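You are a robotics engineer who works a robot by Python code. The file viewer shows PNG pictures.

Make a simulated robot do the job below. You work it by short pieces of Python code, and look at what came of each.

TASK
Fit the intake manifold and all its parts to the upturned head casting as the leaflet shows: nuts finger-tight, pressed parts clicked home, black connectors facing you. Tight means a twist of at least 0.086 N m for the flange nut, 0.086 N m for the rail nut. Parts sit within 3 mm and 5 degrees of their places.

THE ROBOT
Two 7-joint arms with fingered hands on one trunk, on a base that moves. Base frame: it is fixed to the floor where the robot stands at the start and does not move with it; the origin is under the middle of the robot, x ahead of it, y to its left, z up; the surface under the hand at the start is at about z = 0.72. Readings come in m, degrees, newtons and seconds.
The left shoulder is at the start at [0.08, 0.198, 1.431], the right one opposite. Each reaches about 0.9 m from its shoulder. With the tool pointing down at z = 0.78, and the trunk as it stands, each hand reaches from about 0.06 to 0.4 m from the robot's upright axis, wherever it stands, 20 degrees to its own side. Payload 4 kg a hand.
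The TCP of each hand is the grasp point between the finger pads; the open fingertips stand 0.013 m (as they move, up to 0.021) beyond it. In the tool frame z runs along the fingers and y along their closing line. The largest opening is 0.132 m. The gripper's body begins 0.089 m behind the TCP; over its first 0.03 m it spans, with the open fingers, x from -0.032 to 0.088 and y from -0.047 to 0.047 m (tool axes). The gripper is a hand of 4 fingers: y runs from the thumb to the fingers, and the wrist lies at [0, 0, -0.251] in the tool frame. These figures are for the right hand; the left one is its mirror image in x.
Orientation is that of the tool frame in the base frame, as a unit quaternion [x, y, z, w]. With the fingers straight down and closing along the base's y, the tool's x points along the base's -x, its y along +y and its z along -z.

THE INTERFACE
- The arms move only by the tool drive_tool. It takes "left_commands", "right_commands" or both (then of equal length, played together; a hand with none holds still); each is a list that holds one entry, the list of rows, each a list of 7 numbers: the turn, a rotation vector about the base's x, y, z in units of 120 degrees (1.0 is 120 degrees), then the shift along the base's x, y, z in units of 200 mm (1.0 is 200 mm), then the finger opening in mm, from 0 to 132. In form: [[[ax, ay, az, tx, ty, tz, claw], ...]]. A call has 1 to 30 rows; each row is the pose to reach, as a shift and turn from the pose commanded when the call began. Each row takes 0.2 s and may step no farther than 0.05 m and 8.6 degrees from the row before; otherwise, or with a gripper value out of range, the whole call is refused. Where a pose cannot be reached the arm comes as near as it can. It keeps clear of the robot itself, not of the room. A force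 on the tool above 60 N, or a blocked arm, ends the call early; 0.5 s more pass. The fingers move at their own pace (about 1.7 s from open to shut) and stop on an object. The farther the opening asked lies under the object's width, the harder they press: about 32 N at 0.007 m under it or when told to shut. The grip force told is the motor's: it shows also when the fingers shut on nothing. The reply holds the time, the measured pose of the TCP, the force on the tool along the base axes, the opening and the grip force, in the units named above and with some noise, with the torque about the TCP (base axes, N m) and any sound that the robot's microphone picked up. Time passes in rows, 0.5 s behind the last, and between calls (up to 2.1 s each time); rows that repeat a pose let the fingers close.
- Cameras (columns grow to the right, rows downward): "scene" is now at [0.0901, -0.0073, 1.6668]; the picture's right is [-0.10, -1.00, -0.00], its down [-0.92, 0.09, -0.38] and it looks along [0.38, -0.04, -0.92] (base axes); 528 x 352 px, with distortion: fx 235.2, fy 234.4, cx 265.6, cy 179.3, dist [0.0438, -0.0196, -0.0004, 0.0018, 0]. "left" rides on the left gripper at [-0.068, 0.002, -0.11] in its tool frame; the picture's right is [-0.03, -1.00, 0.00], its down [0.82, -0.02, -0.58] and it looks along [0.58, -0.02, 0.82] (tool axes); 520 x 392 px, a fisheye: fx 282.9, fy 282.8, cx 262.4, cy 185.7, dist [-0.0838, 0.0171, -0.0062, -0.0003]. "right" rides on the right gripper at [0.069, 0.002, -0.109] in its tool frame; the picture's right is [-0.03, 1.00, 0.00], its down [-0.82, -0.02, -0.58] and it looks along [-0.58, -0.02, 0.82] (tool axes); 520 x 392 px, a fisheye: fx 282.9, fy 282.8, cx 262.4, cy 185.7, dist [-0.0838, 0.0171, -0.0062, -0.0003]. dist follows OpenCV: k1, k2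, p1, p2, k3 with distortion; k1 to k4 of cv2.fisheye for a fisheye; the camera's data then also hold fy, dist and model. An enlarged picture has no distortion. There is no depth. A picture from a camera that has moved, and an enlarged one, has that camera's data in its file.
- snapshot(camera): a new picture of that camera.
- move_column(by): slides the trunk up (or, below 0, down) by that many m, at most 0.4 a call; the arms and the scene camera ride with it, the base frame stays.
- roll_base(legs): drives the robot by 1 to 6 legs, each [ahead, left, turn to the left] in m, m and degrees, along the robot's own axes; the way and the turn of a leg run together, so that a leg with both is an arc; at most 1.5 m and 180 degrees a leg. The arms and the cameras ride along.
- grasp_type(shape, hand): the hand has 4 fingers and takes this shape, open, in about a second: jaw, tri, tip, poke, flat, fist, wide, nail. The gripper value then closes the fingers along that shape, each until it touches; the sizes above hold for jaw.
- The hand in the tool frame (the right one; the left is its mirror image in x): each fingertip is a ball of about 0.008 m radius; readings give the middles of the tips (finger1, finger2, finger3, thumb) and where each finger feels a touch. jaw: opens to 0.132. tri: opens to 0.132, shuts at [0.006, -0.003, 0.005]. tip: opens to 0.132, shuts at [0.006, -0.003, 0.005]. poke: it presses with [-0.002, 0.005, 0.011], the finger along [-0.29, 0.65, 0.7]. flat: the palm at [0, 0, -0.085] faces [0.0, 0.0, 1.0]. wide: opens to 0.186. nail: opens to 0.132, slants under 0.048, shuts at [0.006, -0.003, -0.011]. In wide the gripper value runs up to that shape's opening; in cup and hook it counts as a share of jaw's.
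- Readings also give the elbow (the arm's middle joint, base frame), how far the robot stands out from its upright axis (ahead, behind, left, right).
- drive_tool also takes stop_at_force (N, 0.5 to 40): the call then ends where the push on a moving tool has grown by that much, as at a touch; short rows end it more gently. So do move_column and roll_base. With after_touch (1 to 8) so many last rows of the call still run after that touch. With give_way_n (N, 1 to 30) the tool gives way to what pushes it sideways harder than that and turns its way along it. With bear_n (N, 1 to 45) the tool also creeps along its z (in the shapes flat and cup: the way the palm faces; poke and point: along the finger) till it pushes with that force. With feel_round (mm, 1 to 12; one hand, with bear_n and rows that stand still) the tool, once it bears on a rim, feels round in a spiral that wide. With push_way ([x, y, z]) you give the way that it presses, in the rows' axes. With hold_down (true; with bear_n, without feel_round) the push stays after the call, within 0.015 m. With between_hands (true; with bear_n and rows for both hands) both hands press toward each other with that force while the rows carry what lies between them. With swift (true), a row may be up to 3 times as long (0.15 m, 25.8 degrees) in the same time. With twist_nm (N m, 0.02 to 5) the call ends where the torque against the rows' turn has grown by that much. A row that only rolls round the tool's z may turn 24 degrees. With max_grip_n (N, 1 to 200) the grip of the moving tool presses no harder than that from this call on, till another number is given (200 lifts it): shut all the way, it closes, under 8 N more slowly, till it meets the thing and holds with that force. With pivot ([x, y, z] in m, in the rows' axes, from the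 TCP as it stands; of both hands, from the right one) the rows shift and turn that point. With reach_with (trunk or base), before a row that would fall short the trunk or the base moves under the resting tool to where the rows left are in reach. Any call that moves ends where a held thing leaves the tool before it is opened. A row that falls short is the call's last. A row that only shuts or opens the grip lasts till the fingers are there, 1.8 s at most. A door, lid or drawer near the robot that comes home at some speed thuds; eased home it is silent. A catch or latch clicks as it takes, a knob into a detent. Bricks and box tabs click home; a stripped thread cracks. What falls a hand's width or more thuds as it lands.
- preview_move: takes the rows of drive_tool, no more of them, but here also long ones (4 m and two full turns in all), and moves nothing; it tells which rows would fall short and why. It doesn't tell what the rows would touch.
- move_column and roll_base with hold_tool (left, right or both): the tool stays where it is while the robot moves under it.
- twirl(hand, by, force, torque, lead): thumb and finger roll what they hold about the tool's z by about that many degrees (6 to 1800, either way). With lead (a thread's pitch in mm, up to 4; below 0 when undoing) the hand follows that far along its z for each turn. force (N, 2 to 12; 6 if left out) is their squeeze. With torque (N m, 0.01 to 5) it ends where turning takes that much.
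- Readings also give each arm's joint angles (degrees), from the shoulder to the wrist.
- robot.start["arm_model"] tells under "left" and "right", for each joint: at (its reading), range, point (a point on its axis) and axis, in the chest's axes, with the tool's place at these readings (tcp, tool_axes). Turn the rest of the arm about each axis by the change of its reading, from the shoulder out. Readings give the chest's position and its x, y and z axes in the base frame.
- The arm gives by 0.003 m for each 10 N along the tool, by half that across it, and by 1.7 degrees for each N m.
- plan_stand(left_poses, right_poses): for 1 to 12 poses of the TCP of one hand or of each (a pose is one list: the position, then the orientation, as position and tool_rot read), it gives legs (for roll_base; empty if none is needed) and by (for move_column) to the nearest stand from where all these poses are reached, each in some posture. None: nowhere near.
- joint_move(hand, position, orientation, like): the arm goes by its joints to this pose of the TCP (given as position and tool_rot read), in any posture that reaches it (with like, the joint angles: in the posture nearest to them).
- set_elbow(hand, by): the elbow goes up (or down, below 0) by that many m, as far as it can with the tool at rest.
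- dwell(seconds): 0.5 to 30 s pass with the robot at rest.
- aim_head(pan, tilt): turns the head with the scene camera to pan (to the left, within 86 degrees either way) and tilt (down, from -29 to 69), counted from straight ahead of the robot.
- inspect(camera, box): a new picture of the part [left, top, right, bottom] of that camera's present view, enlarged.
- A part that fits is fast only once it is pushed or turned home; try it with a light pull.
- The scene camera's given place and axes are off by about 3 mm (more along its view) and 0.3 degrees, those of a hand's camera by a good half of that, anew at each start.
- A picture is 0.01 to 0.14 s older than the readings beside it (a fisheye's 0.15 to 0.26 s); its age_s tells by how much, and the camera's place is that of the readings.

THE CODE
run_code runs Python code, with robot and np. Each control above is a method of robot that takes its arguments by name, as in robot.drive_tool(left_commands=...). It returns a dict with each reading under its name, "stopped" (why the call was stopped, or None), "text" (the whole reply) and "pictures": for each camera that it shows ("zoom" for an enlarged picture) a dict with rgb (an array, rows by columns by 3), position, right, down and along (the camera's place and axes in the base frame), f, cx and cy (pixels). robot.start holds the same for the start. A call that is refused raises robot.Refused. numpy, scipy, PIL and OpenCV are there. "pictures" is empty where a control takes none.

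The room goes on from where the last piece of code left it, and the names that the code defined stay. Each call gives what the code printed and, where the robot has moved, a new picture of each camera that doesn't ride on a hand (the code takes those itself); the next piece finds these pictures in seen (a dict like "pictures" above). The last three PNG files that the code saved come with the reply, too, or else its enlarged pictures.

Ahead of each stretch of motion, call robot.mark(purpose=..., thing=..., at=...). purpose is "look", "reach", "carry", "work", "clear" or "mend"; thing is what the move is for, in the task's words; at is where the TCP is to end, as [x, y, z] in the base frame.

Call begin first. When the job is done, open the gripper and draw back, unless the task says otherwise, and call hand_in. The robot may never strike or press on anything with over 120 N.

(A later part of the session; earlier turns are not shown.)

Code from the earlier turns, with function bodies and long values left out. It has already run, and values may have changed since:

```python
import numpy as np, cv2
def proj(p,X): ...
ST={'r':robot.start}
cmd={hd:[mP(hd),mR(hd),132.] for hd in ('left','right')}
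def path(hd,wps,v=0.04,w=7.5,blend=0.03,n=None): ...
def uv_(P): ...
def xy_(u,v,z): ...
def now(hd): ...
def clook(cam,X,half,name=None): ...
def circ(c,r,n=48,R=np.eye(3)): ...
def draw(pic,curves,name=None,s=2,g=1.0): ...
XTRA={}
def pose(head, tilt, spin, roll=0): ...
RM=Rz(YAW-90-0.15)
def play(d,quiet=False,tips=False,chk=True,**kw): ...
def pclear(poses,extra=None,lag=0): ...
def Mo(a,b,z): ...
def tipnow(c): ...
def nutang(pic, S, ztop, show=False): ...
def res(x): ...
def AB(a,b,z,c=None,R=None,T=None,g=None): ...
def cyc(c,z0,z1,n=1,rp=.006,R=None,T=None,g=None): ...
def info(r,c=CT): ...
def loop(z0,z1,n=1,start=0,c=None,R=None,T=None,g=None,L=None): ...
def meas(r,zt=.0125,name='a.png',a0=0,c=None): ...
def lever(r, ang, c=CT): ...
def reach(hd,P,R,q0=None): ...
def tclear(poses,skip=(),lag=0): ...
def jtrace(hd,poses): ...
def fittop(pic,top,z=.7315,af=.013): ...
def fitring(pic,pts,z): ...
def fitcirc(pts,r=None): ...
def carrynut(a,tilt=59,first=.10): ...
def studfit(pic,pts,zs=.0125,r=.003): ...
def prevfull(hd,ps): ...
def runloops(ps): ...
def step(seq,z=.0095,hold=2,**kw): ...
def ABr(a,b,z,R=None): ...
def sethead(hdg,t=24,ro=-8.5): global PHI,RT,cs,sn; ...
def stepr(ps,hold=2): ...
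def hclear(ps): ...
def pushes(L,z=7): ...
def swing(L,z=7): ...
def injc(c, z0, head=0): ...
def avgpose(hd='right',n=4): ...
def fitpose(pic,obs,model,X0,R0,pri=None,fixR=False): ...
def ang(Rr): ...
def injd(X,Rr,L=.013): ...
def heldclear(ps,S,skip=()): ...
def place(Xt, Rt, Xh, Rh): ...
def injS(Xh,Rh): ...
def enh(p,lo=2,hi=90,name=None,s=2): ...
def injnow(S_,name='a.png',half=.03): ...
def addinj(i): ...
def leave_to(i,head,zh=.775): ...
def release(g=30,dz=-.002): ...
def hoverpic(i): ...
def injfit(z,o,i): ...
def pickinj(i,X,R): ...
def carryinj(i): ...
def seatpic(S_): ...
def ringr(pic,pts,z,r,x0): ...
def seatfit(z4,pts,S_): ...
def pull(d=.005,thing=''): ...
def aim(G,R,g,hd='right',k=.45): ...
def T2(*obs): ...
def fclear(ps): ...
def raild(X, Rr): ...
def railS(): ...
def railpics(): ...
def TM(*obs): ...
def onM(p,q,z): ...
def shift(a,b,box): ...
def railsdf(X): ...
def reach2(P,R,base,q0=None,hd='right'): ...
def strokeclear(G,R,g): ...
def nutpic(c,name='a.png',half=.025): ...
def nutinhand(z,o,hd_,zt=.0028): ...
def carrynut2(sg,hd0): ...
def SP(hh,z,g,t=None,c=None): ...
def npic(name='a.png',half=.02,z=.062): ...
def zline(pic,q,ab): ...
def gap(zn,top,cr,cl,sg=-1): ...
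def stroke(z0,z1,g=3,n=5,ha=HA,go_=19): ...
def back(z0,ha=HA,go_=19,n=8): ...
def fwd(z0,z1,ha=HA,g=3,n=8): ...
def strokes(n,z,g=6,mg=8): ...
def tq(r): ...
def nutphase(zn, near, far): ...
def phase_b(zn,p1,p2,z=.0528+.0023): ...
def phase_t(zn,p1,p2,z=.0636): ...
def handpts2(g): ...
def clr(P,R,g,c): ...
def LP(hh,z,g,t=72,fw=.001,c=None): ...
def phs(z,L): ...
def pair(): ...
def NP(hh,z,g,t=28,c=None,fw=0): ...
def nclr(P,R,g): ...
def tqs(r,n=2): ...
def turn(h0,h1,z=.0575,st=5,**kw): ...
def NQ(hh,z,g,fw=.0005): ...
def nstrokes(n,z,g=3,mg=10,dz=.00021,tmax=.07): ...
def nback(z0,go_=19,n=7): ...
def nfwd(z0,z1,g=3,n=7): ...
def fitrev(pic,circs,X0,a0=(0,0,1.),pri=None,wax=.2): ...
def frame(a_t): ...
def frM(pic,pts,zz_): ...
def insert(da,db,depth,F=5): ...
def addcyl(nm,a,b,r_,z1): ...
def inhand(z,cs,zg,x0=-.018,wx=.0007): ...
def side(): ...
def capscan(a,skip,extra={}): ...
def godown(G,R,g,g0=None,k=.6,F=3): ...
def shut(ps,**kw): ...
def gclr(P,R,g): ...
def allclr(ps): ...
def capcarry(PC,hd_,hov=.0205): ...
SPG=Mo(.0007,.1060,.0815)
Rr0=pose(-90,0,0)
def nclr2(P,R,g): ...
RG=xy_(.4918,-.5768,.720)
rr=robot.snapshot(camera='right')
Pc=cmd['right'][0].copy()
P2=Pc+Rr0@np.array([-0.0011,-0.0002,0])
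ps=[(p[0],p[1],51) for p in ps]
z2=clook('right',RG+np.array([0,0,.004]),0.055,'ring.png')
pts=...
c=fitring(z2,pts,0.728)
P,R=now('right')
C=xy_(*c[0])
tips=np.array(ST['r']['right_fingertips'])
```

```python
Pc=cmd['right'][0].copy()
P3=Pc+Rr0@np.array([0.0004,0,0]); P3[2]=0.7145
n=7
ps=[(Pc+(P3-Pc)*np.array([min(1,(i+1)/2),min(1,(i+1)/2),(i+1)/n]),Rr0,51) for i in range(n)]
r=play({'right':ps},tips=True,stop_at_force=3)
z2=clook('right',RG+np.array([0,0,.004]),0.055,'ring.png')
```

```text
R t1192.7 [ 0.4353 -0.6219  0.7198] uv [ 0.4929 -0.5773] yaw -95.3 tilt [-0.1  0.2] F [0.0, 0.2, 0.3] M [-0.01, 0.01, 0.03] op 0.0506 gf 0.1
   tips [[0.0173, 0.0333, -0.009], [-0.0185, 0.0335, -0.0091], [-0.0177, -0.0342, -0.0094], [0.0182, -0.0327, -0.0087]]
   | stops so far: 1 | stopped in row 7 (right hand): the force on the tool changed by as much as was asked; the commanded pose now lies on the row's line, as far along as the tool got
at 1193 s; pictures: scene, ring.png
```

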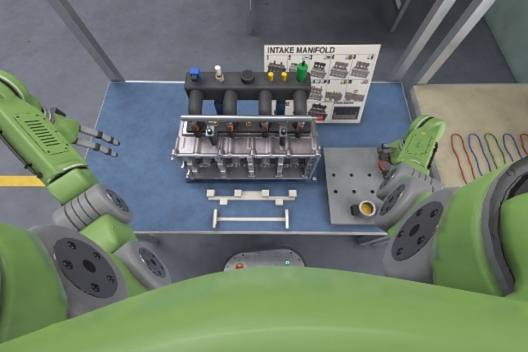

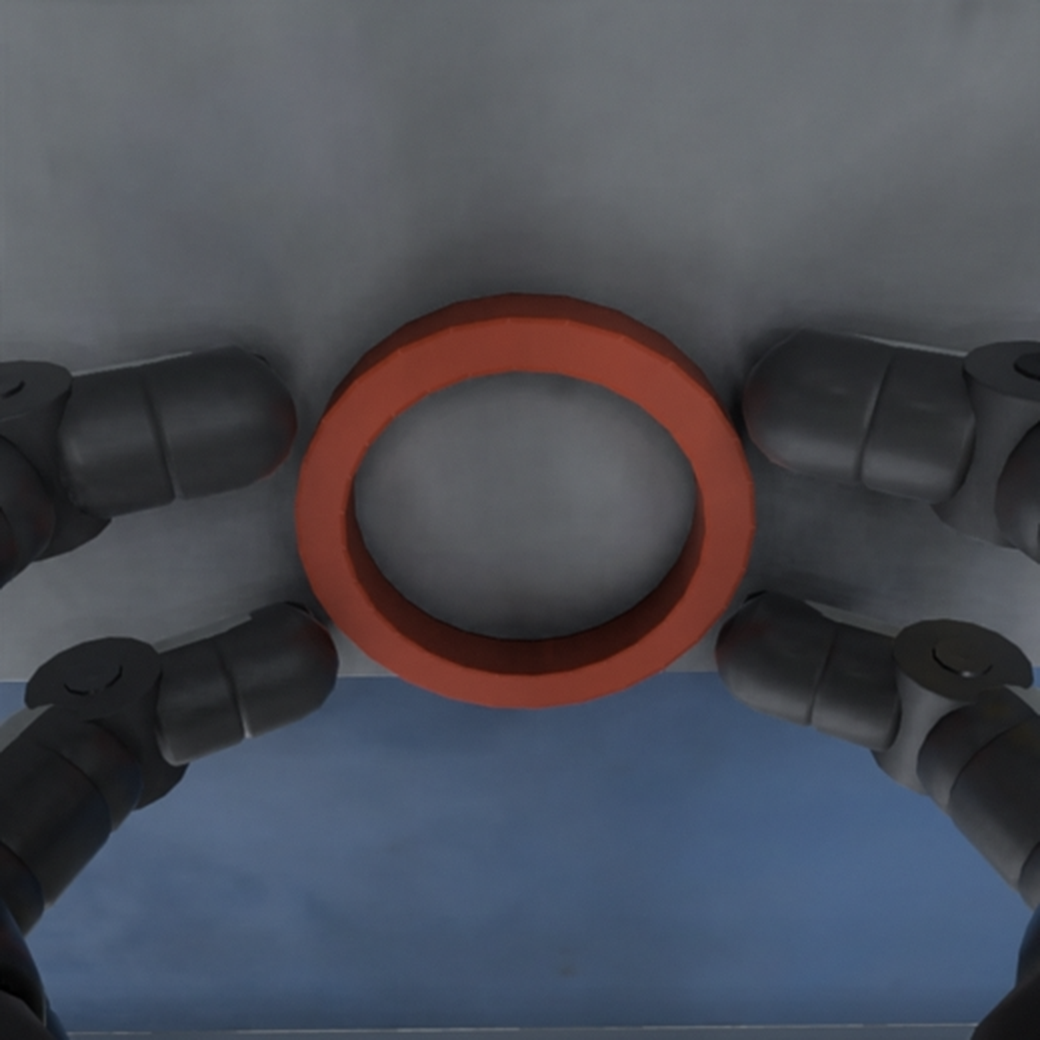

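```python
print(cmd['right'][0])
Pc=cmd['right'][0].copy()
Pd=Pc-np.array([0,0,0.0015])
ps=[(Pd,Rr0,51)]*3+[(Pd,Rr0,0)]*5
r=play({'right':ps},tips=True,bear_n=3,max_grip_n=5)
z2=clook('right',RG+np.array([0,0,.004]),0.055,'ring.png')
print(cmd['right'])
```

```text
[ 0.4353 -0.6219  0.7198]
R t1194.4 [ 0.435  -0.6225  0.7165] uv [ 0.4927 -0.5779] yaw -95.9 tilt [-0.   0.2] F [-1.3, 0.4, 3.5] M [0.02, 0.07, 0.01] op 0.0421 gf 5.0
   tips [[0.0183, 0.0282, -0.0111], [-0.018, 0.0282, -0.0115], [-0.0178, -0.0285, -0.0108], [0.0182, -0.0305, -0.0102]]
   | right_mean force: [-0.15, 0.09, 2.61] | right_touch: [[0.0159, 0.0221, -0.0107], [-0.0134, 0.0222, -0.0078], [-0.0168, -0.0238, -0.0094], [0.0162, -0.0254, -0.0033]] | stops so far: 1
[array([ 0.435 , -0.6225,  0.7165]), array([[ 0.1021,  0.9948, -0.0007],
       [ 0.9948, -0.1021,  0.0042],
       [ 0.0041, -0.0012, -1.    ]]), 0]
at 1194 s; pictures: scene, ring.png
```

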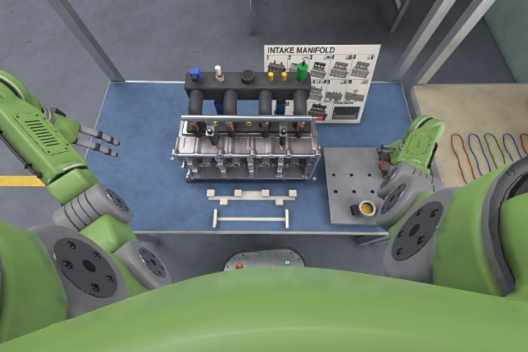

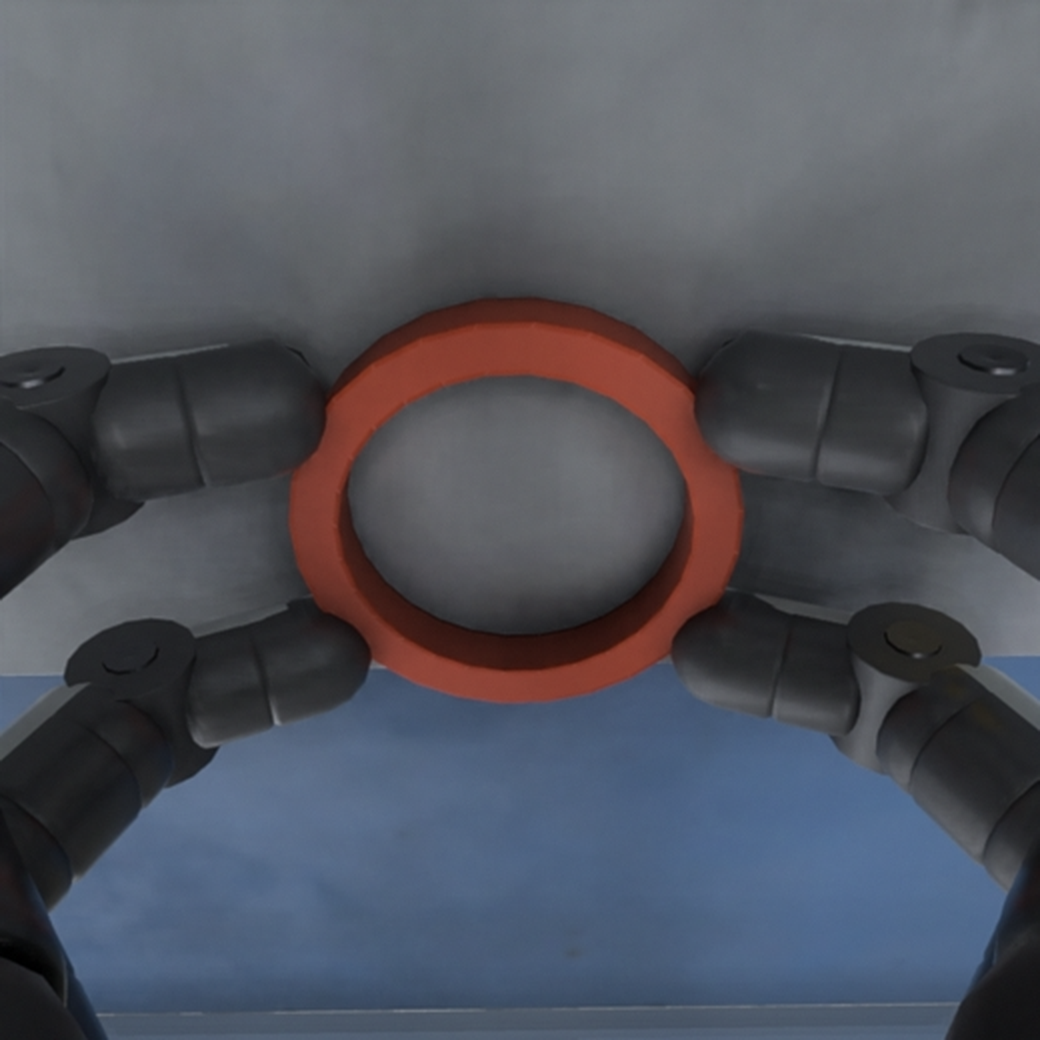

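```python
P0,R0=cmd['right'][0].copy(),cmd['right'][1].copy()
print(SPG, uv_(SPG))
Rs=pose(-90,0,0); print(Rs, RM)
RB_=np.array([0,-.0008,-.0035])  # ring bottom centre in the tool
def Pfor(X,R): return X-R@RB_
for hd_ in (-90,-75,-60):
    R_=pose(hd_,0,0)
    for dz in (0,0.02,0.04,0.06):
        P_=Pfor(SPG+np.array([0,0,dz]),R_)
        print(hd_,dz,reach('right',P_,R_), nclr2(P_,R_,42), nclr2(P_,R_,56))
```

```text
[ 0.6383 -0.1031  1.0258] [ 0.6453 -0.0415  1.0258]
[[ 0.0958  0.9954  0.    ]
 [ 0.9954 -0.0958  0.    ]
 [ 0.      0.     -1.    ]] [[-0.0985  0.9951  0.    ]
 [-0.9951 -0.0985 -0.    ]
 [-0.      0.      1.    ]]
-90 0 (array([-18.,  54.,  14.,  40., 129., 137., 152.]), np.float64(0.0)) [('plenum', -0.0), ('runner', 19.8), ('cap1', 42.8), ('whiteb', 52.0)] [('plenum', -0.0), ('runner', 19.7), ('cap1', 46.4), ('whiteb', 52.0)]
-90 0.02 (array([-18.,  53.,  18.,  38., 126., 140., 150.]), np.float64(0.0)) [('plenum', 20.0), ('runner', 35.3), ('cap1', 43.2), ('whiteb', 55.5)] [('plenum', 20.0), ('runner', 35.3), ('cap1', 46.8), ('whiteb', 58.6)]
-90 0.04 (array([-18.,  54.,  22.,  35., 124., 142., 148.]), np.float64(0.0)) [('plenum', 40.0), ('cap1', 49.3), ('runner', 52.8), ('whiteb', 55.7)] [('plenum', 40.0), ('cap1', 52.5), ('runner', 52.8), ('whiteb', 58.7)]
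-90 0.06 (array([-18.,  54.,  26.,  31., 123., 144., 146.]), np.float64(0.0)) [('plenum', 60.0), ('whiteb', 60.3), ('cap1', 60.8), ('runner', 71.3)] [('plenum', 60.0), ('whiteb', 63.1), ('cap1', 63.6), ('runner', 71.2)]
-75 0 (array([-18.,  53.,  16.,  38., 129., 136., 138.]), np.float64(0.0)) [('plenum', -0.0), ('runner', 15.5), ('cap1', 34.2), ('whiteb', 47.1)] [('plenum', -0.0), ('runner', 14.1), ('cap1', 36.1), ('whiteb', 48.3)]
-75 0.02 (array([-18.,  53.,  20.,  35., 127., 138., 136.]), np.float64(0.0)) [('plenum', 20.0), ('runner', 32.5), ('cap1', 34.7), ('whiteb', 47.1)] [('plenum', 20.0), ('runner', 31.1), ('cap1', 36.6), ('whiteb', 48.3)]
-75 0.04 (array([-18.,  53.,  25.,  32., 126., 140., 134.]), np.float64(0.0)) [('plenum', 40.0), ('cap1', 41.9), ('whiteb', 47.3), ('runner', 50.6)] [('plenum', 40.0), ('cap1', 43.4), ('whiteb', 48.5), ('runner', 49.6)]
-75 0.06 (array([-18.,  54.,  29.,  28., 125., 142., 133.]), np.float64(0.0)) [('whiteb', 52.5), ('cap1', 54.8), ('plenum', 60.0), ('runner', 69.5)] [('whiteb', 53.6), ('cap1', 56.1), ('plenum', 60.0), ('runner', 68.6)]
-60 0 (array([-18.,  52.,  19.,  35., 130., 134., 124.]), np.float64(0.0)) [('plenum', -0.0), ('runner', 12.2), ('cap1', 26.0), ('whiteb', 37.4)] [('plenum', -0.0), ('runner', 10.5), ('cap1', 26.2), ('whiteb', 37.8)]
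-60 0.02 (array([-18.,  52.,  23.,  32., 129., 137., 122.]), np.float64(0.0)) [('plenum', 20.0), ('cap1', 27.0), ('runner', 30.9), ('whiteb', 37.4)] [('plenum', 20.0), ('cap1', 26.8), ('runner', 29.2), ('whiteb', 37.8)]
-60 0.04 (array([-18.,  52.,  27.,  28., 127., 138., 121.]), np.float64(0.0)) [('cap1', 35.7), ('whiteb', 38.4), ('plenum', 40.0), ('runner', 49.9)] [('cap1', 35.3), ('whiteb', 38.3), ('plenum', 40.0), ('runner', 48.2)]
-60 0.06 (array([-18.,  53.,  31.,  24., 126., 140., 120.]), np.float64(0.0)) [('whiteb', 45.5), ('cap1', 50.1), ('plenum', 60.0), ('runner', 69.1)] [('whiteb', 44.7), ('cap1', 49.7), ('plenum', 60.0), ('runner', 67.5)]
at 1194 s; pictures: none, as the robot has not moved
```

```python
Ph=Pfor(SPG+np.array([0,0,0.030]),Rs)
robot.mark(purpose='carry',thing='red ring',at=[float(v) for v in Ph])
ps=[(P0+np.array([0,0,d]),R0,0) for d in (0.004,0.011,0.019,0.027,0.036,0.046)]
r=play({'right':ps},tips=True)
P,R=now('right')
z2=clook('right',P+R@np.array([0,0,-0.008]),0.055,'ring.png')
```

```text
R t1196.0 [ 0.4344 -0.6207  0.7618] uv [ 0.4919 -0.5762] yaw -95.8 tilt [ 0.3 -0.3] F [0.3, -0.2, -0.8] M [0.01, 0.0, 0.02] op 0.0415 gf 4.6
   tips [[0.0183, 0.0282, -0.0111], [-0.018, 0.0282, -0.0115], [-0.0178, -0.0285, -0.0108], [0.0182, -0.0305, -0.0102]]
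   | right_touch: [[0.0161, 0.0226, -0.0114], [-0.0141, 0.0228, -0.0086], [-0.0167, -0.0245, -0.0097], [0.0141, -0.0252, -0.01]] | stops so far: 1
at 1196 s; pictures: scene, ring.png
```

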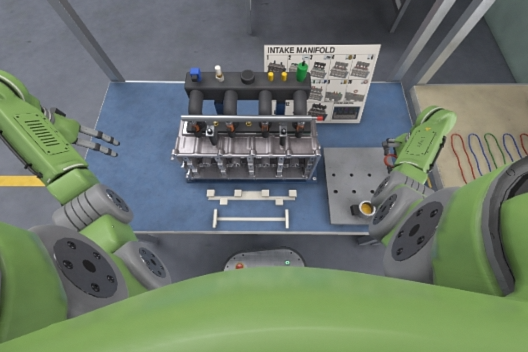

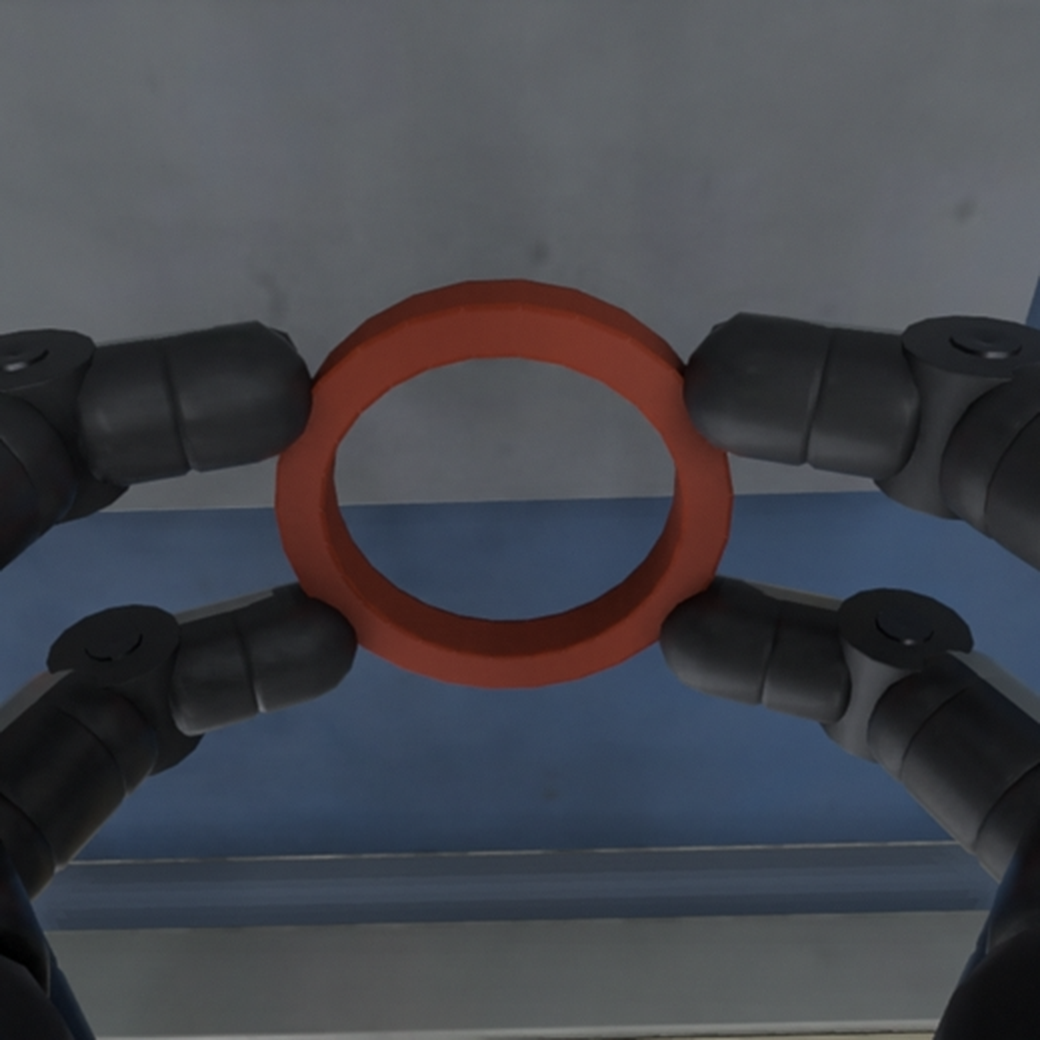

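```python
print(pose(-30,20,-60)); print(pose(-90,0,0)); print(pose(-30,0,-60))
print([ (j['range']) for j in robot.start['arm_model']['right']['joints']] if 'joints' in robot.start['arm_model']['right'] else robot.start['arm_model']['right'].keys())
```

```text
[[ 0.1204  0.9529  0.2784]
 [ 0.9779 -0.0655 -0.1986]
 [-0.171   0.2962 -0.9397]]
[[ 0.0958  0.9954  0.    ]
 [ 0.9954 -0.0958  0.    ]
 [ 0.      0.     -1.    ]]
[[ 0.0958  0.9954  0.    ]
 [ 0.9954 -0.0958  0.    ]
 [ 0.      0.     -1.    ]]
dict_keys(['at', 'range', 'point', 'axis', 'slides', 'tcp', 'tool_axes'])
at 1196 s; pictures: none, as the robot has not moved
```

```python
print(robot.start['arm_model']['right']['range'])
Pc=cmd['right'][0].copy()
def mk(t1,t2,t3):
    wps=[(xy_(.49,-.56,.84),pose(0,t1*0.4,-90),0),
         (xy_(.50,-.44,1.02),pose(0,t1,-90),0),
         (xy_(.57,-.25,1.125),pose(0,t2,-90),0),
         (xy_(.635,-.10,1.115),pose(0,t3,-90),0),
         (Pfor(SPG+np.array([0,0,0.050]),Rs),Rs,0),
         (Ph,Rs,0)]
    return path('right',wps,v=0.03,w=5,blend=0.04)
for ts in [(0,0,0),(14,16,6),(10,12,5)]:
    ps=mk(*ts)
    print(ts,len(ps)); 
    print(jtrace('right',ps))
    print(pclear(ps,XTRA))
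```

```text
[[-107.0, 107.0], [-66.0, 124.0], [-26.0, 95.0], [2.0, 147.0], [-164.0, 164.0], [-164.0, 164.0], [-172.0, 172.0]]
(0, 0, 0) 28
[[ 41.4293  27.7794   2.0726  58.6539 145.8189 107.6227 109.8816   0.    ]
 [ 40.8266  24.2988   6.0907  64.0864 141.3946 116.0998 105.9967   0.    ]
 [ 39.9265  21.7468   9.1884  68.9876 136.617  124.3351 102.0446   0.    ]
 [ 38.667   19.1501  13.1791  72.4282 131.5003 132.3492  98.177    0.    ]
 [ 37.0219  16.4754  17.8715  74.7344 125.8507 140.3429  94.1751   0.    ]
 [ 35.2324  13.0325  24.9939  74.6578 119.8774 148.0145  89.9933   0.    ]
 [ 33.3892   8.3117  35.7212  71.1025 114.6704 154.1979  86.6308   0.0001]
 [ 31.4934   4.2492  45.8002  67.1067 109.0505 160.474   82.9077   0.0001]
 [ 29.5478  -0.5099  58.4055  59.9316 106.7035 163.      82.5066   0.0001]
 [ 27.3419  -4.2617  69.8988  52.1803 106.7491 162.9515  84.7579   0.0001]
 [ 24.6574  -6.106   78.0487  45.8758 106.7566 162.9434  87.4501   0.    ]
 [ 21.5242  -6.3411  83.4718  40.6908 106.7582 162.9415  90.5849   0.    ]
 [ 18.1624  -5.3149  87.0551  36.0853 106.7566 162.9426  93.9454   0.    ]
 [ 14.8514  -3.3868  89.801   31.4166 106.7501 162.9487  97.2504   0.    ]
 [ 11.6114  -0.5762  91.6724  26.7398 106.7426 162.9557 100.4833   0.    ]
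 [  8.4603   3.0671  92.6242  22.1484 106.7404 162.9569 103.6328   0.    ]
 [  5.4114   7.4563  92.5718  17.8255 106.6987 163.     106.6406   0.    ]
 [  2.4154  12.1622  90.6583  15.0361 106.6972 163.     109.636    0.    ]
 [ -0.5301  16.8149  86.6009  14.4438 106.6956 163.     112.5808   0.    ]
 [ -3.3977  21.3923  80.6272  15.7321 107.108  162.5578 115.8617   0.    ]
 [ -6.1217  26.2619  73.3799  17.9181 107.8061 161.8073 119.2846   0.0001]
 [ -8.676   31.6448  65.3124  20.2336 109.0631 160.4463 123.0968   0.    ]
 [-11.059   37.372   56.3833  22.8303 110.9374 158.3897 127.3547   0.    ]
 [-13.2619  42.5258  47.2461  25.7425 113.8412 155.1289 132.462    0.    ]
 [-15.3188  47.1045  38.2421  28.4668 117.7242 150.6006 138.4022   0.    ]
 [-17.005   50.5035  30.3215  30.6149 122.1916 145.1018 144.5556   0.    ]
 [-18.0474  52.8805  24.8387  31.5357 125.6601 140.5742 149.0663   0.    ]
 [-18.0518  52.4384  23.6207  32.3886 126.8252 138.9956 150.2354   0.    ]]
(-2.5, (27, 'spigot', 12))
(14, 16, 6) 28
[[ 41.7682  26.6725   2.4984  59.8611 146.7521 107.0818 109.7915   0.    ]
 [ 41.793   21.7278   6.609   67.3766 144.3435 114.1334 106.2354   0.    ]
 [ 41.5269  17.6222  10.2943  73.6905 142.1059 120.3152 103.33     0.    ]
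 [ 40.6443  14.5926  13.5751  78.5974 139.0237 126.6702 100.8156   0.    ]
 [ 39.298   11.7253  17.182   82.5513 135.6161 132.8158  98.6296   0.    ]
 [ 37.7777   9.1153  20.943   85.8402 131.8455 138.9458  96.3332   0.    ]
 [ 36.1715   6.5234  25.3937  88.1453 127.6532 145.1157  93.7614   0.    ]
 [ 34.4748   3.4592  31.4094  88.8938 123.2831 150.9967  91.141    0.    ]
 [ 32.6832   0.1986  38.3224  88.5262 118.6664 156.7087  88.4028   0.    ]
 [ 30.5458  -3.247   45.8421  86.9931 114.9388 160.9751  86.9301   0.    ]
 [ 27.6889  -6.4071  53.3907  84.0778 112.708  162.9999  87.8017   0.    ]
 [ 24.1357  -8.8342  60.4301  79.9769 111.8768 163.      90.9019   0.    ]
 [ 20.273   -9.8215  65.3266  76.5467 110.9496 162.9548  94.266    0.    ]
 [ 16.4379 -10.0091  69.4971  73.0122 109.9028 162.9876  97.4954   0.    ]
 [ 12.6637  -9.4403  73.0501  69.2731 108.8732 162.9669 100.6863   0.    ]
 [  8.9807  -8.0807  75.923   65.3726 107.8189 162.9533 103.7622   0.    ]
 [  5.4136  -5.9239  78.0533  61.3669 106.7592 162.9403 106.7134   0.    ]
 [  1.9128  -2.7343  78.0213  58.4425 105.6844 162.928  109.5847   0.    ]
 [ -1.4216   1.8822  77.2451  53.4252 104.8229 162.9002 112.4384   0.    ]
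 [ -4.5023   7.7492  74.3769  48.4976 104.5149 162.6491 115.4756   0.    ]
 [ -7.3048  14.3105  69.551   44.7692 104.7251 162.1424 118.6462   0.    ]
 [ -9.8277  21.5061  63.1335  42.0017 105.2219 161.5934 121.7163   0.    ]
 [-12.0944  29.0634  55.3023  40.1105 106.5977 160.3254 125.3113   0.    ]
 [-14.1116  36.2184  46.3449  39.3509 109.2434 157.8706 129.8264   0.    ]
 [-15.8467  43.6062  36.3458  38.4014 113.3182 154.1668 135.2764   0.    ]
 [-17.1669  50.2388  26.4026  37.3394 118.8351 148.7555 141.6141   0.0001]
 [-18.0476  54.1919  19.8271  36.7678 123.2826 143.7034 146.6896   0.0001]
 [-18.052   53.834   18.5108  37.6    124.6183 141.9601 148.0294   0.    ]]
(-2.5, (27, 'spigot', 12))
(10, 12, 5) 28
[[ 41.6708  26.9982   2.3498  59.5412 146.48   107.2455 109.8134   0.    ]
 [ 41.5125  22.5529   6.2331  66.6292 143.4584 114.7647 106.1382   0.    ]
 [ 41.0575  18.7561  10.0299  72.4076 140.4914 121.5306 102.9523   0.    ]
 [ 40.0603  15.948   13.3005  77.0701 136.7861 128.4317 100.0272   0.    ]
 [ 38.6212  13.2594  16.9609  80.7603 132.6827 135.2008  97.2837   0.    ]
 [ 37.0154  10.5979  21.2793  83.4284 128.1319 141.9789  94.3113   0.    ]
 [ 35.3319   7.5533  27.1179  84.5021 123.2135 148.6422  91.0828   0.    ]
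 [ 33.568    4.2327  34.1361  84.1994 117.8816 155.2576  87.5473   0.    ]
 [ 31.7216   0.2607  42.9669  82.0069 112.855  161.0653  84.4081   0.0001]
 [ 29.555   -4.53    53.6725  77.4853 111.1079 162.9999  84.8661   0.0001]
 [ 26.753   -8.1476  62.6088  72.867  110.8513 162.9999  87.5539   0.0001]
 [ 23.3406 -10.0141  68.9973  68.76   110.3649 162.93    90.7449   0.    ]
 [ 19.6397 -10.5072  73.373   65.2992 109.7037 162.9367  94.0935   0.    ]
 [ 15.9689 -10.2155  77.0849  61.6852 108.9969 162.9476  97.3802   0.    ]
 [ 12.3575  -9.122   80.1188  57.9158 108.2419 162.9756 100.5692   0.    ]
 [  8.8318  -7.2348  82.4763  53.9829 107.5001 162.9652 103.6914   0.    ]
 [  5.4133  -4.5494  84.0686  49.9778 106.7561 162.9428 106.7066   0.    ]
 [  2.0524  -0.9743  83.5537  47.1742 105.9171 162.9996 109.5751   0.    ]
 [ -1.1817   3.8377  82.0461  42.8751 105.9975 162.2125 113.1908   0.    ]
 [ -4.2176   9.7869  77.8736  39.7276 105.7892 161.9795 116.2291   0.    ]
 [ -7.0159  16.1736  72.1096  37.6169 106.1779 161.3113 119.5484   0.    ]
 [ -9.566   23.0367  65.0897  36.231  106.9356 160.4294 122.9112   0.    ]
 [-11.8831  30.1697  56.915   35.5335 108.4711 158.8584 126.7484   0.    ]
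 [-13.9651  36.7963  47.9893  35.6449 111.1846 156.1236 131.4531   0.    ]
 [-15.7569  43.7499  38.1698  35.2257 115.1288 152.3406 136.8824   0.    ]
 [-17.1396  49.4671  30.1961  32.8939 121.2497 145.8567 143.9641   0.0001]
 [-18.0475  53.1287  23.786   32.6903 125.1371 141.2729 148.5435   0.    ]
 [-18.0518  52.7043  22.5482  33.5378 126.3375 139.6602 149.7479   0.    ]]
(-2.5, (27, 'spigot', 12))
at 1196 s; pictures: none, as the robot has not moved
```

```python
def mk(t1,t2,t3,h=0):
    wps=[(xy_(.50,-.56,.84),pose(h,t1*0.3,-90-h),0),
         (xy_(.54,-.44,1.01),pose(h,t1,-90-h),0),
         (xy_(.60,-.26,1.125),pose(h,t2,-90-h),0),
         (xy_(.64,-.11,1.115),pose(h,t3,-90-h),0),
         (Pfor(SPG+np.array([0,0,0.055]),Rs),Rs,0),
         (Ph,Rs,0)]
    return path('right',wps,v=0.03,w=5,blend=0.04)
for ts in [(20,24,8,0),(20,24,8,-20)]:
    ps=mk(*ts)
    print(ts,len(ps)); 
    J=jtrace('right',ps); print(np.round(J[::2]).astype(int))
    print(pclear([(p[0],p[1],44) for p in ps],XTRA), min([nclr2(p[0],p[1],42)[0] for p in ps],key=lambda t:t[1]))
print(prevfull('right',ps))
# ring clearance along the way
S=np.array([[0.029*np.cos(t),0.029*np.sin(t)-.0008,-.0035] for t in np.linspace(0,2*np.pi,16,endpoint=False)])
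try: print(heldclear(ps,S))
except Exception as e: print('hc',e)
```

```text
(20, 24, 8, 0) 28
[[ 42  27   2  59 147 107 110   0]
 [ 41  19   9  72 143 119 105   0]
 [ 39  14  15  81 139 128 102   0]
 [ 35  10  21  88 136 136 101   0]
 [ 32   7  26  93 131 144 101   0]
 [ 27   6  31  96 126 151 101   0]
 [ 20   5  38  94 118 157 101   0]
 [ 13   6  44  90 111 162 102   0]
 [  6   7  50  84 107 163 106   0]
 [ -1  11  55  74 104 163 111   0]
 [ -7  19  55  59 103 163 117   0]
 [-12  32  46  49 104 163 123   0]
 [-16  47  28  45 110 158 132   0]
 [-18  56  14  42 121 147 144   0]]
(6.2, (27, 'spigot', 36)) ('plenum', 30.0)
(20, 24, 8, -20) 28
[[ 41  27   2  60 147 107 110   0]
 [ 40  19  10  73 142 118 106   0]
 [ 37  13  15  82 137 127 104   0]
 [ 33   9  21  90 132 135 103   0]
 [ 28   6  26  95 125 142 102   0]
 [ 23   5  31  97 118 149 101   0]
 [ 15   4  39  94 109 156 101   0]
 [  8   5  46  88 101 161 101   0]
 [  1   7  52  80  96 163 104   0]
 [ -5  11  57  69  95 163 110   0]
 [-10  20  57  54  97 163 116   0]
 [-13  33  46  46 100 163 122   0]
 [-16  47  28  44 109 158 132   0]
 [-18  56  13  43 121 147 144   0]]
(6.2, (27, 'spigot', 36)) ('plenum', 30.0)
every row is in reach
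right fingertips at the last pose, as now bent (base frame): [[0.668, -0.085, 1.063], [0.665, -0.121, 1.063], [0.608, -0.115, 1.063], [0.611, -0.079, 1.062]]
hc index 3 is out of bounds for axis 1 with size 3
at 1196 s; pictures: scene
```

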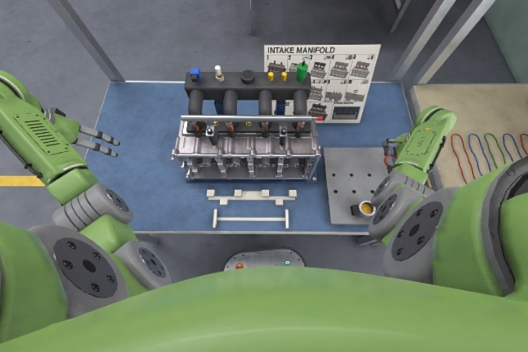

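```python
ps=mk(20,24,8,0)
S4=np.c_[S,np.full(len(S),0.001)]
hc=heldclear(ps,S4,skip=('spigot',)); print(hc)
pv=prevfull('right',ps)
```

```text
(29.5, 27, 'plenum')
at 1196 s; pictures: scene
```

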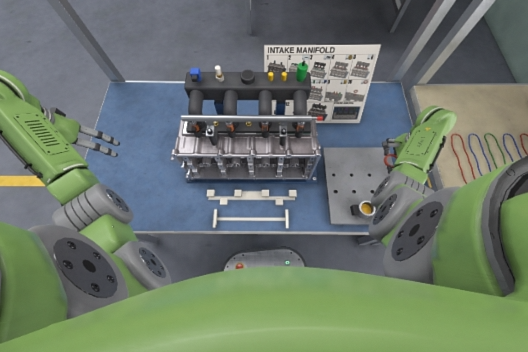

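```python
print(pv)
assert 'every row is in reach' in pv
r=play({'right':ps},tips=True)
P,R=now('right')
z2=clook('right',P+R@np.array([0,0,0.008]),0.055,'ring.png')
```

```text
every row is in reach
right fingertips at the last pose, as now bent (base frame): [[0.668, -0.085, 1.063], [0.665, -0.121, 1.063], [0.608, -0.115, 1.063], [0.611, -0.079, 1.062]]
R t1203.0 [ 0.6401 -0.1025  1.0511] uv [ 0.647  -0.0407] yaw -95.4 tilt [ 0.5 -0.2] F [0.3, -0.5, -0.5] M [-0.01, -0.01, 0.02] op 0.041 gf 5.0
   tips [[0.0183, 0.0282, -0.0111], [-0.0175, 0.0269, -0.0108], [-0.0178, -0.0285, -0.0108], [0.0182, -0.0305, -0.0102]]
   | right_touch: [[0.0159, 0.0211, -0.012], [-0.0154, 0.0232, -0.0085], [-0.0174, -0.0241, -0.0089], [0.0145, -0.0236, -0.0086]] | stops so far: 1
at 1203 s; pictures: scene, ring.png
```

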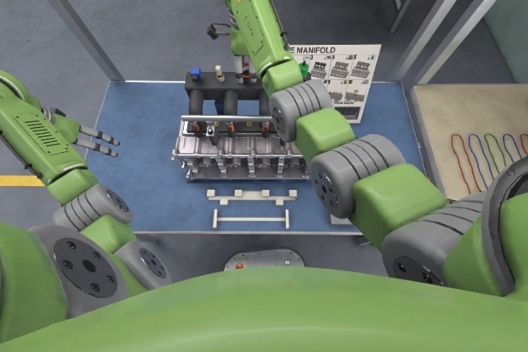

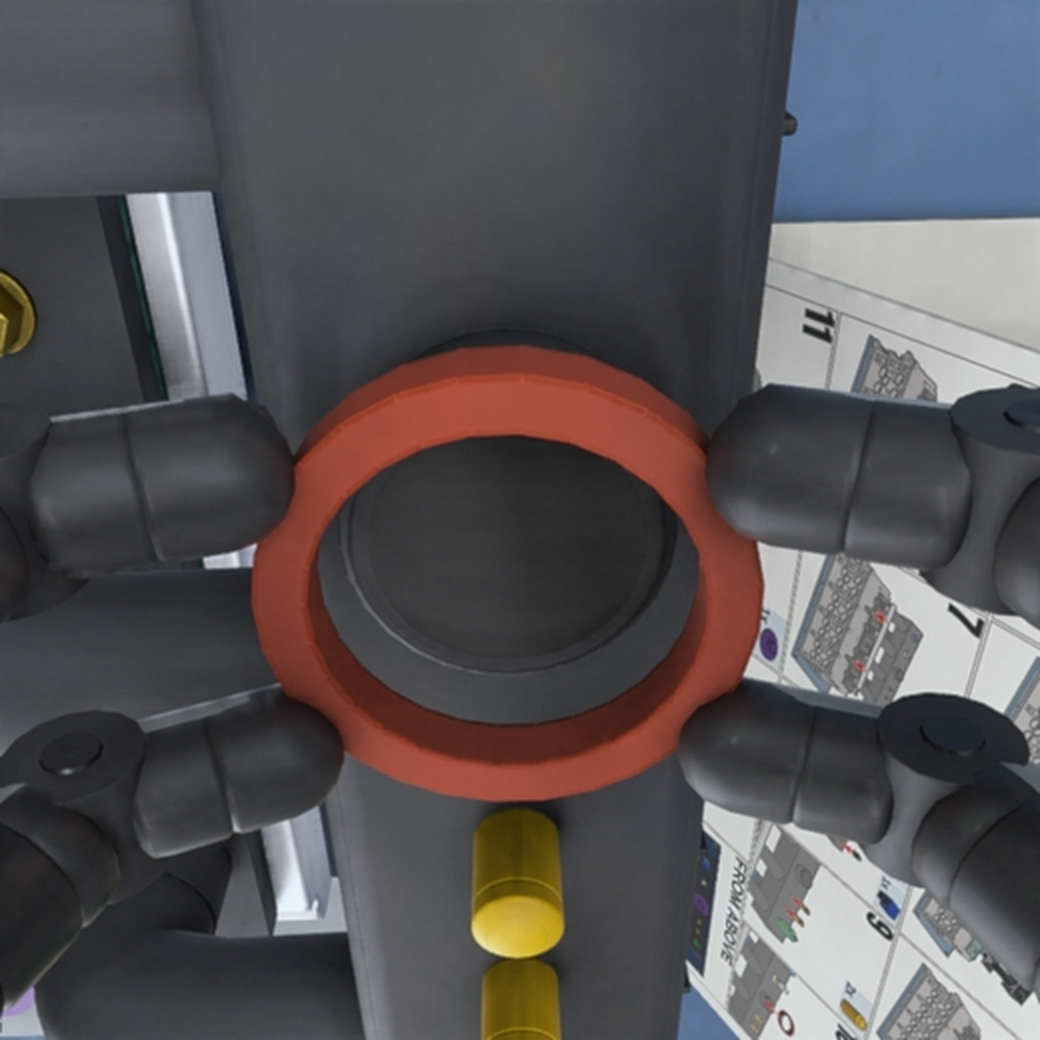

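```python
z3=clook('right',P+R@np.array([0,0,0.0]),0.034,'ring.png')
enh(z3,2,70,'ring_e.png')
zl=clook('left',SPG+np.array([0,0,.02]),0.05,'left.png')
```

```text
at 1203 s; pictures: ring.png, ring_e.png, left.png
```

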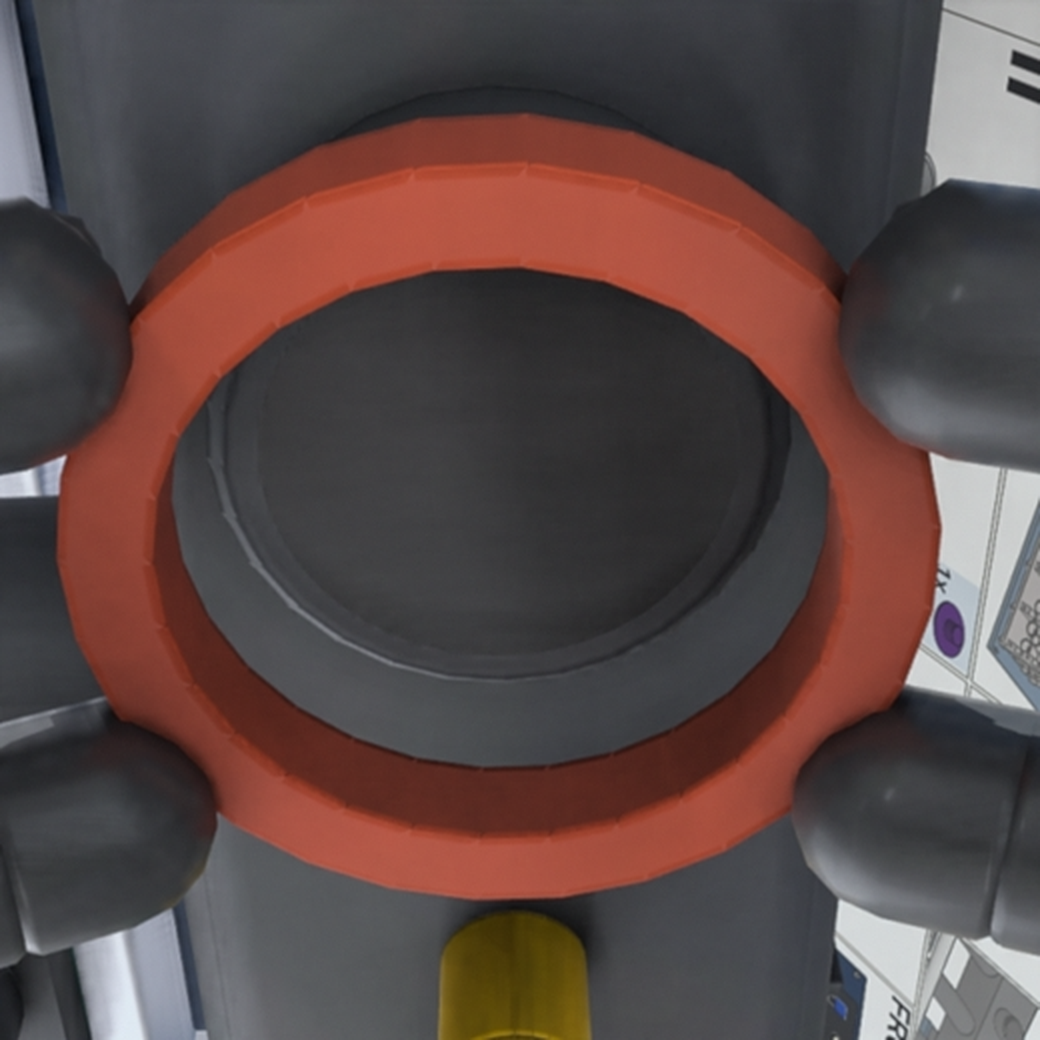

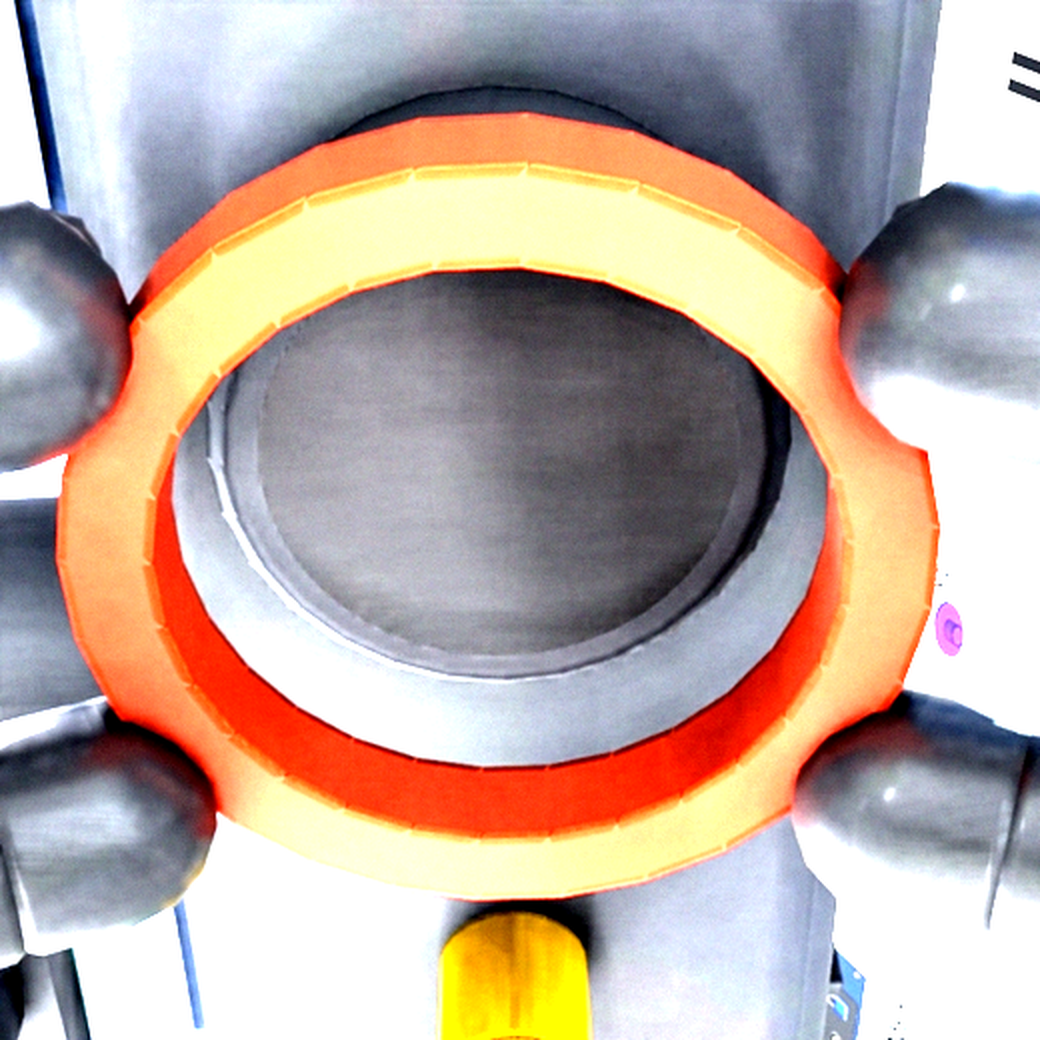

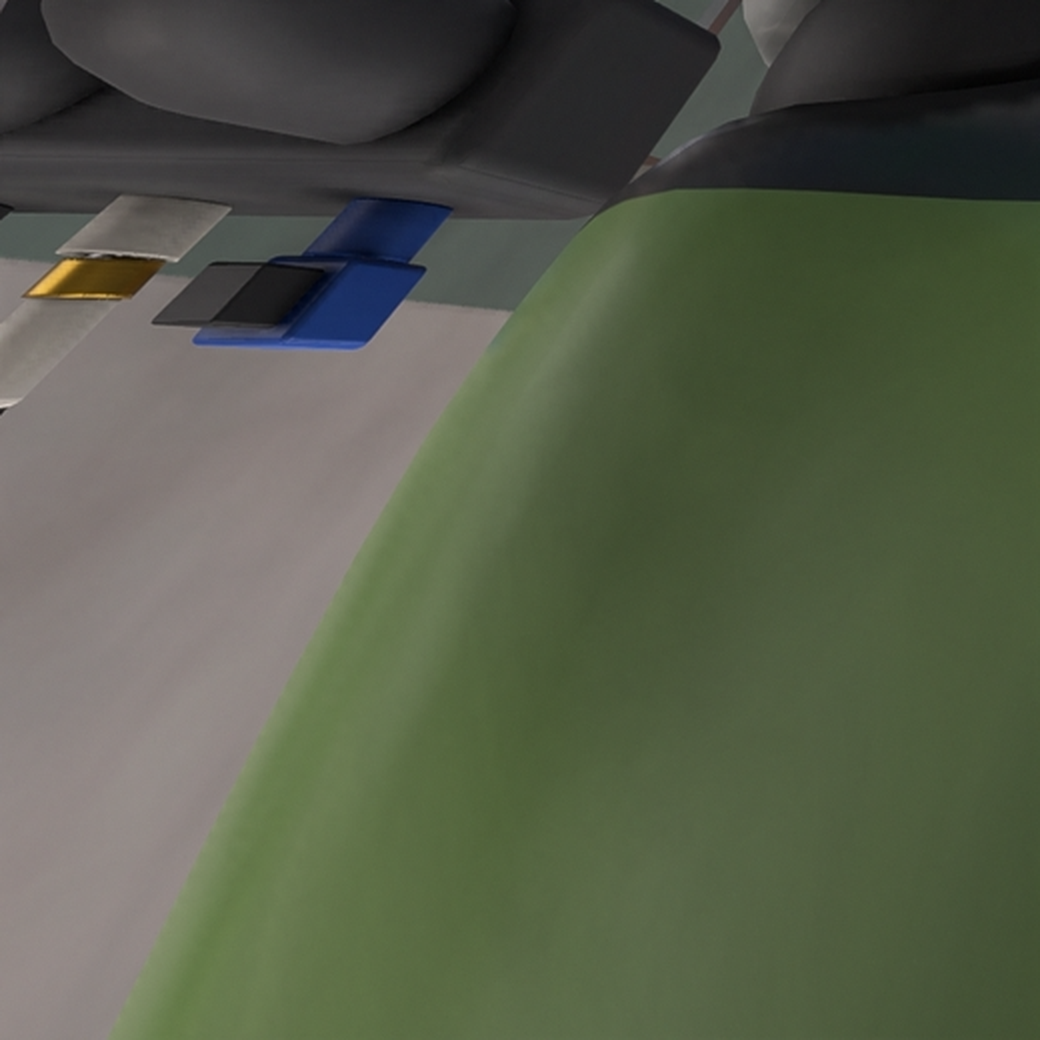

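```python
ot=[(215,250),(305,200),(413,170),(527,164),(637,184),(738,228),(823,290),(928,455),(940,528),(930,607),(900,685),(727,849),(648,880),(565,896),(480,899),(395,888),(310,862),(105,697),(72,630),(58,550),(65,470)]
it=[(150,497),(176,436),(220,377),(278,329),(352,291),(435,270),(522,268),(608,282),(688,313),(755,362),(803,418),(835,478),(850,541),(846,604),(826,664),(790,717),(742,763),(686,798),(620,821),(551,835),(480,837),(413,828),(347,807),(287,776),(234,736),(192,686),(162,627),(146,562)]
ib=[(175,500),(190,570),(248,665),(300,708),(355,738),(417,758),(482,768),(548,767),(612,755),(672,732),(724,700),(768,657),(801,605),(822,548)]
ob=[(225,195),(320,146),(420,118),(527,113),(633,131),(728,171),(812,232)]
fr=fitrev(z3,[(.0286,.008,ot),(.0226,.008,it),(.0226,0,ib),(.0286,0,ob)],P+R@RB_,wax=0.0001)
print(fr)
base=[(350,128),(390,106),(440,91),(492,86),(545,90),(600,105),(645,126)]
top=[(207,420),(210,470),(226,522),(256,572),(298,612),(350,646),(405,667),(460,678),(520,681),(580,672),(640,651),(700,615),(745,567),(776,510),(790,445)]
disc=[(262,400),(260,460),(275,520),(305,570),(350,612),(410,643),(490,657),(570,648),(640,620),(695,572),(730,510),(740,450),(735,390)]
for zz_ in (.095,.0975,.099): print(zz_, frM(z3,top,zz_), frM(z3,disc,zz_))
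print(frM(z3,base,.0815))
```

```text
(array([ 0.6385, -0.1027,  1.0536]), array([-0., -0.,  1.]), 0.268)
0.095 (array([  2.8, 106.1,  95. ]), np.float64(22.35), np.float64(0.08)) (array([  4.1, 106.2,  95. ]), np.float64(18.52), np.float64(0.04))
0.0975 (array([  1.3, 106.1,  97.5]), np.float64(21.9), np.float64(0.08)) (array([  2.6, 106.2,  97.5]), np.float64(18.14), np.float64(0.04))
0.099 (array([  0.5, 106.1,  99. ]), np.float64(21.62), np.float64(0.08)) (array([  1.7, 106.2,  99. ]), np.float64(17.91), np.float64(0.04))
(array([  1.1, 106. ,  81.5]), np.float64(21.78), np.float64(0.03))
at 1203 s; pictures: none, as the robot has not moved
```

```python
O=Mo(0,0,0)
def toM(X): 
    A=np.array([Mo(1,0,0)-O,Mo(0,1,0)-O,Mo(0,0,1)-O]).T
    return np.linalg.solve(A,X-O)
print(toM(fr[0])*1000)
for zz_ in (.1165,.1175,.1185): print(zz_, frM(z3,ot,zz_), frM(z3,it,zz_), frM(z3,ib,zz_-.008))
fr2=fitrev(z3,[(.0286,.008,ot),(.0226,.008,it),(.0226,0,ib),(.0286,0,ob)],P+R@RB_,wax=1.0)
print(fr2, toM(fr2[0])*1000)
print(toM(z3['position'])*1000, toM(P)*1000)
```

```text
[  0.2166 106.1142 109.3038]
0.1165 (array([  0.8, 106. , 116.5]), np.float64(28.82), np.float64(0.14)) (array([  0.7, 105.8, 116.5]), np.float64(22.6), np.float64(0.19)) (array([  0.3, 106.7, 108.5]), np.float64(23.08), np.float64(0.05))
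0.1175 (array([  0.2, 106. , 117.5]), np.float64(28.61), np.float64(0.06)) (array([  0.1, 105.8, 117.5]), np.float64(22.38), np.float64(0.19)) (array([ -0.3, 106.7, 109.5]), np.float64(22.86), np.float64(0.05))
0.1185 (array([ -0.5, 106. , 118.5]), np.float64(28.33), np.float64(0.06)) (array([ -0.6, 105.8, 118.5]), np.float64(22.16), np.float64(0.18)) (array([ -0.9, 106.7, 110.5]), np.float64(22.65), np.float64(0.05))
(array([ 0.6385, -0.1022,  1.0543]), array([-0.0326, -0.0155,  0.9993]), 0.145) [ -0.2369 106.1043 110.0007]
[-66.6271 107.0489 217.3189] [ -0.1042 107.7174 106.8437]
at 1203 s; pictures: none, as the robot has not moved
```

```python
from scipy.spatial.transform import Rotation as Rot
Pc,Rc=cmd['right'][0].copy(),cmd['right'][1].copy()
ax=fr2[1]; w=np.cross(ax,[0,0,1.])*0.7
Rn=Rot.from_rotvec(w).as_matrix()@Rc
Xc=Pc+Rc@RB_
dX=Mo(.0008,0,-.0085)-Mo(0,0,0)
Pn=Xc+dX-Rn@RB_
ps=path('right',[(Pn,Rn,0)],v=0.004)
r=play({'right':ps},tips=True,stop_at_force=3)
P,R=now('right')
z3=clook('right',P+R@np.array([0,0,0.0]),0.034,'ring.png')
enh(z3,2,70,'ring_e.png')
```

```text
R t1204.1 [ 0.638  -0.1038  1.0454] uv [ 0.645  -0.0422] yaw -95.5 tilt [-0.8 -0.9] F [-0.1, -0.2, -0.2] M [-0.02, 0.03, 0.02] op 0.041 gf 4.9
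   tips [[0.0183, 0.0282, -0.0111], [-0.0175, 0.0269, -0.0108], [-0.0178, -0.0285, -0.0108], [0.0182, -0.0305, -0.0102]]
   | right_touch: [[0.0157, 0.0219, -0.0112], [-0.0155, 0.0238, -0.0092], [-0.0163, -0.024, -0.0084], [0.0144, -0.0235, -0.008]] | stops so far: 1
at 1204 s; pictures: scene, ring.png, ring_e.png
```

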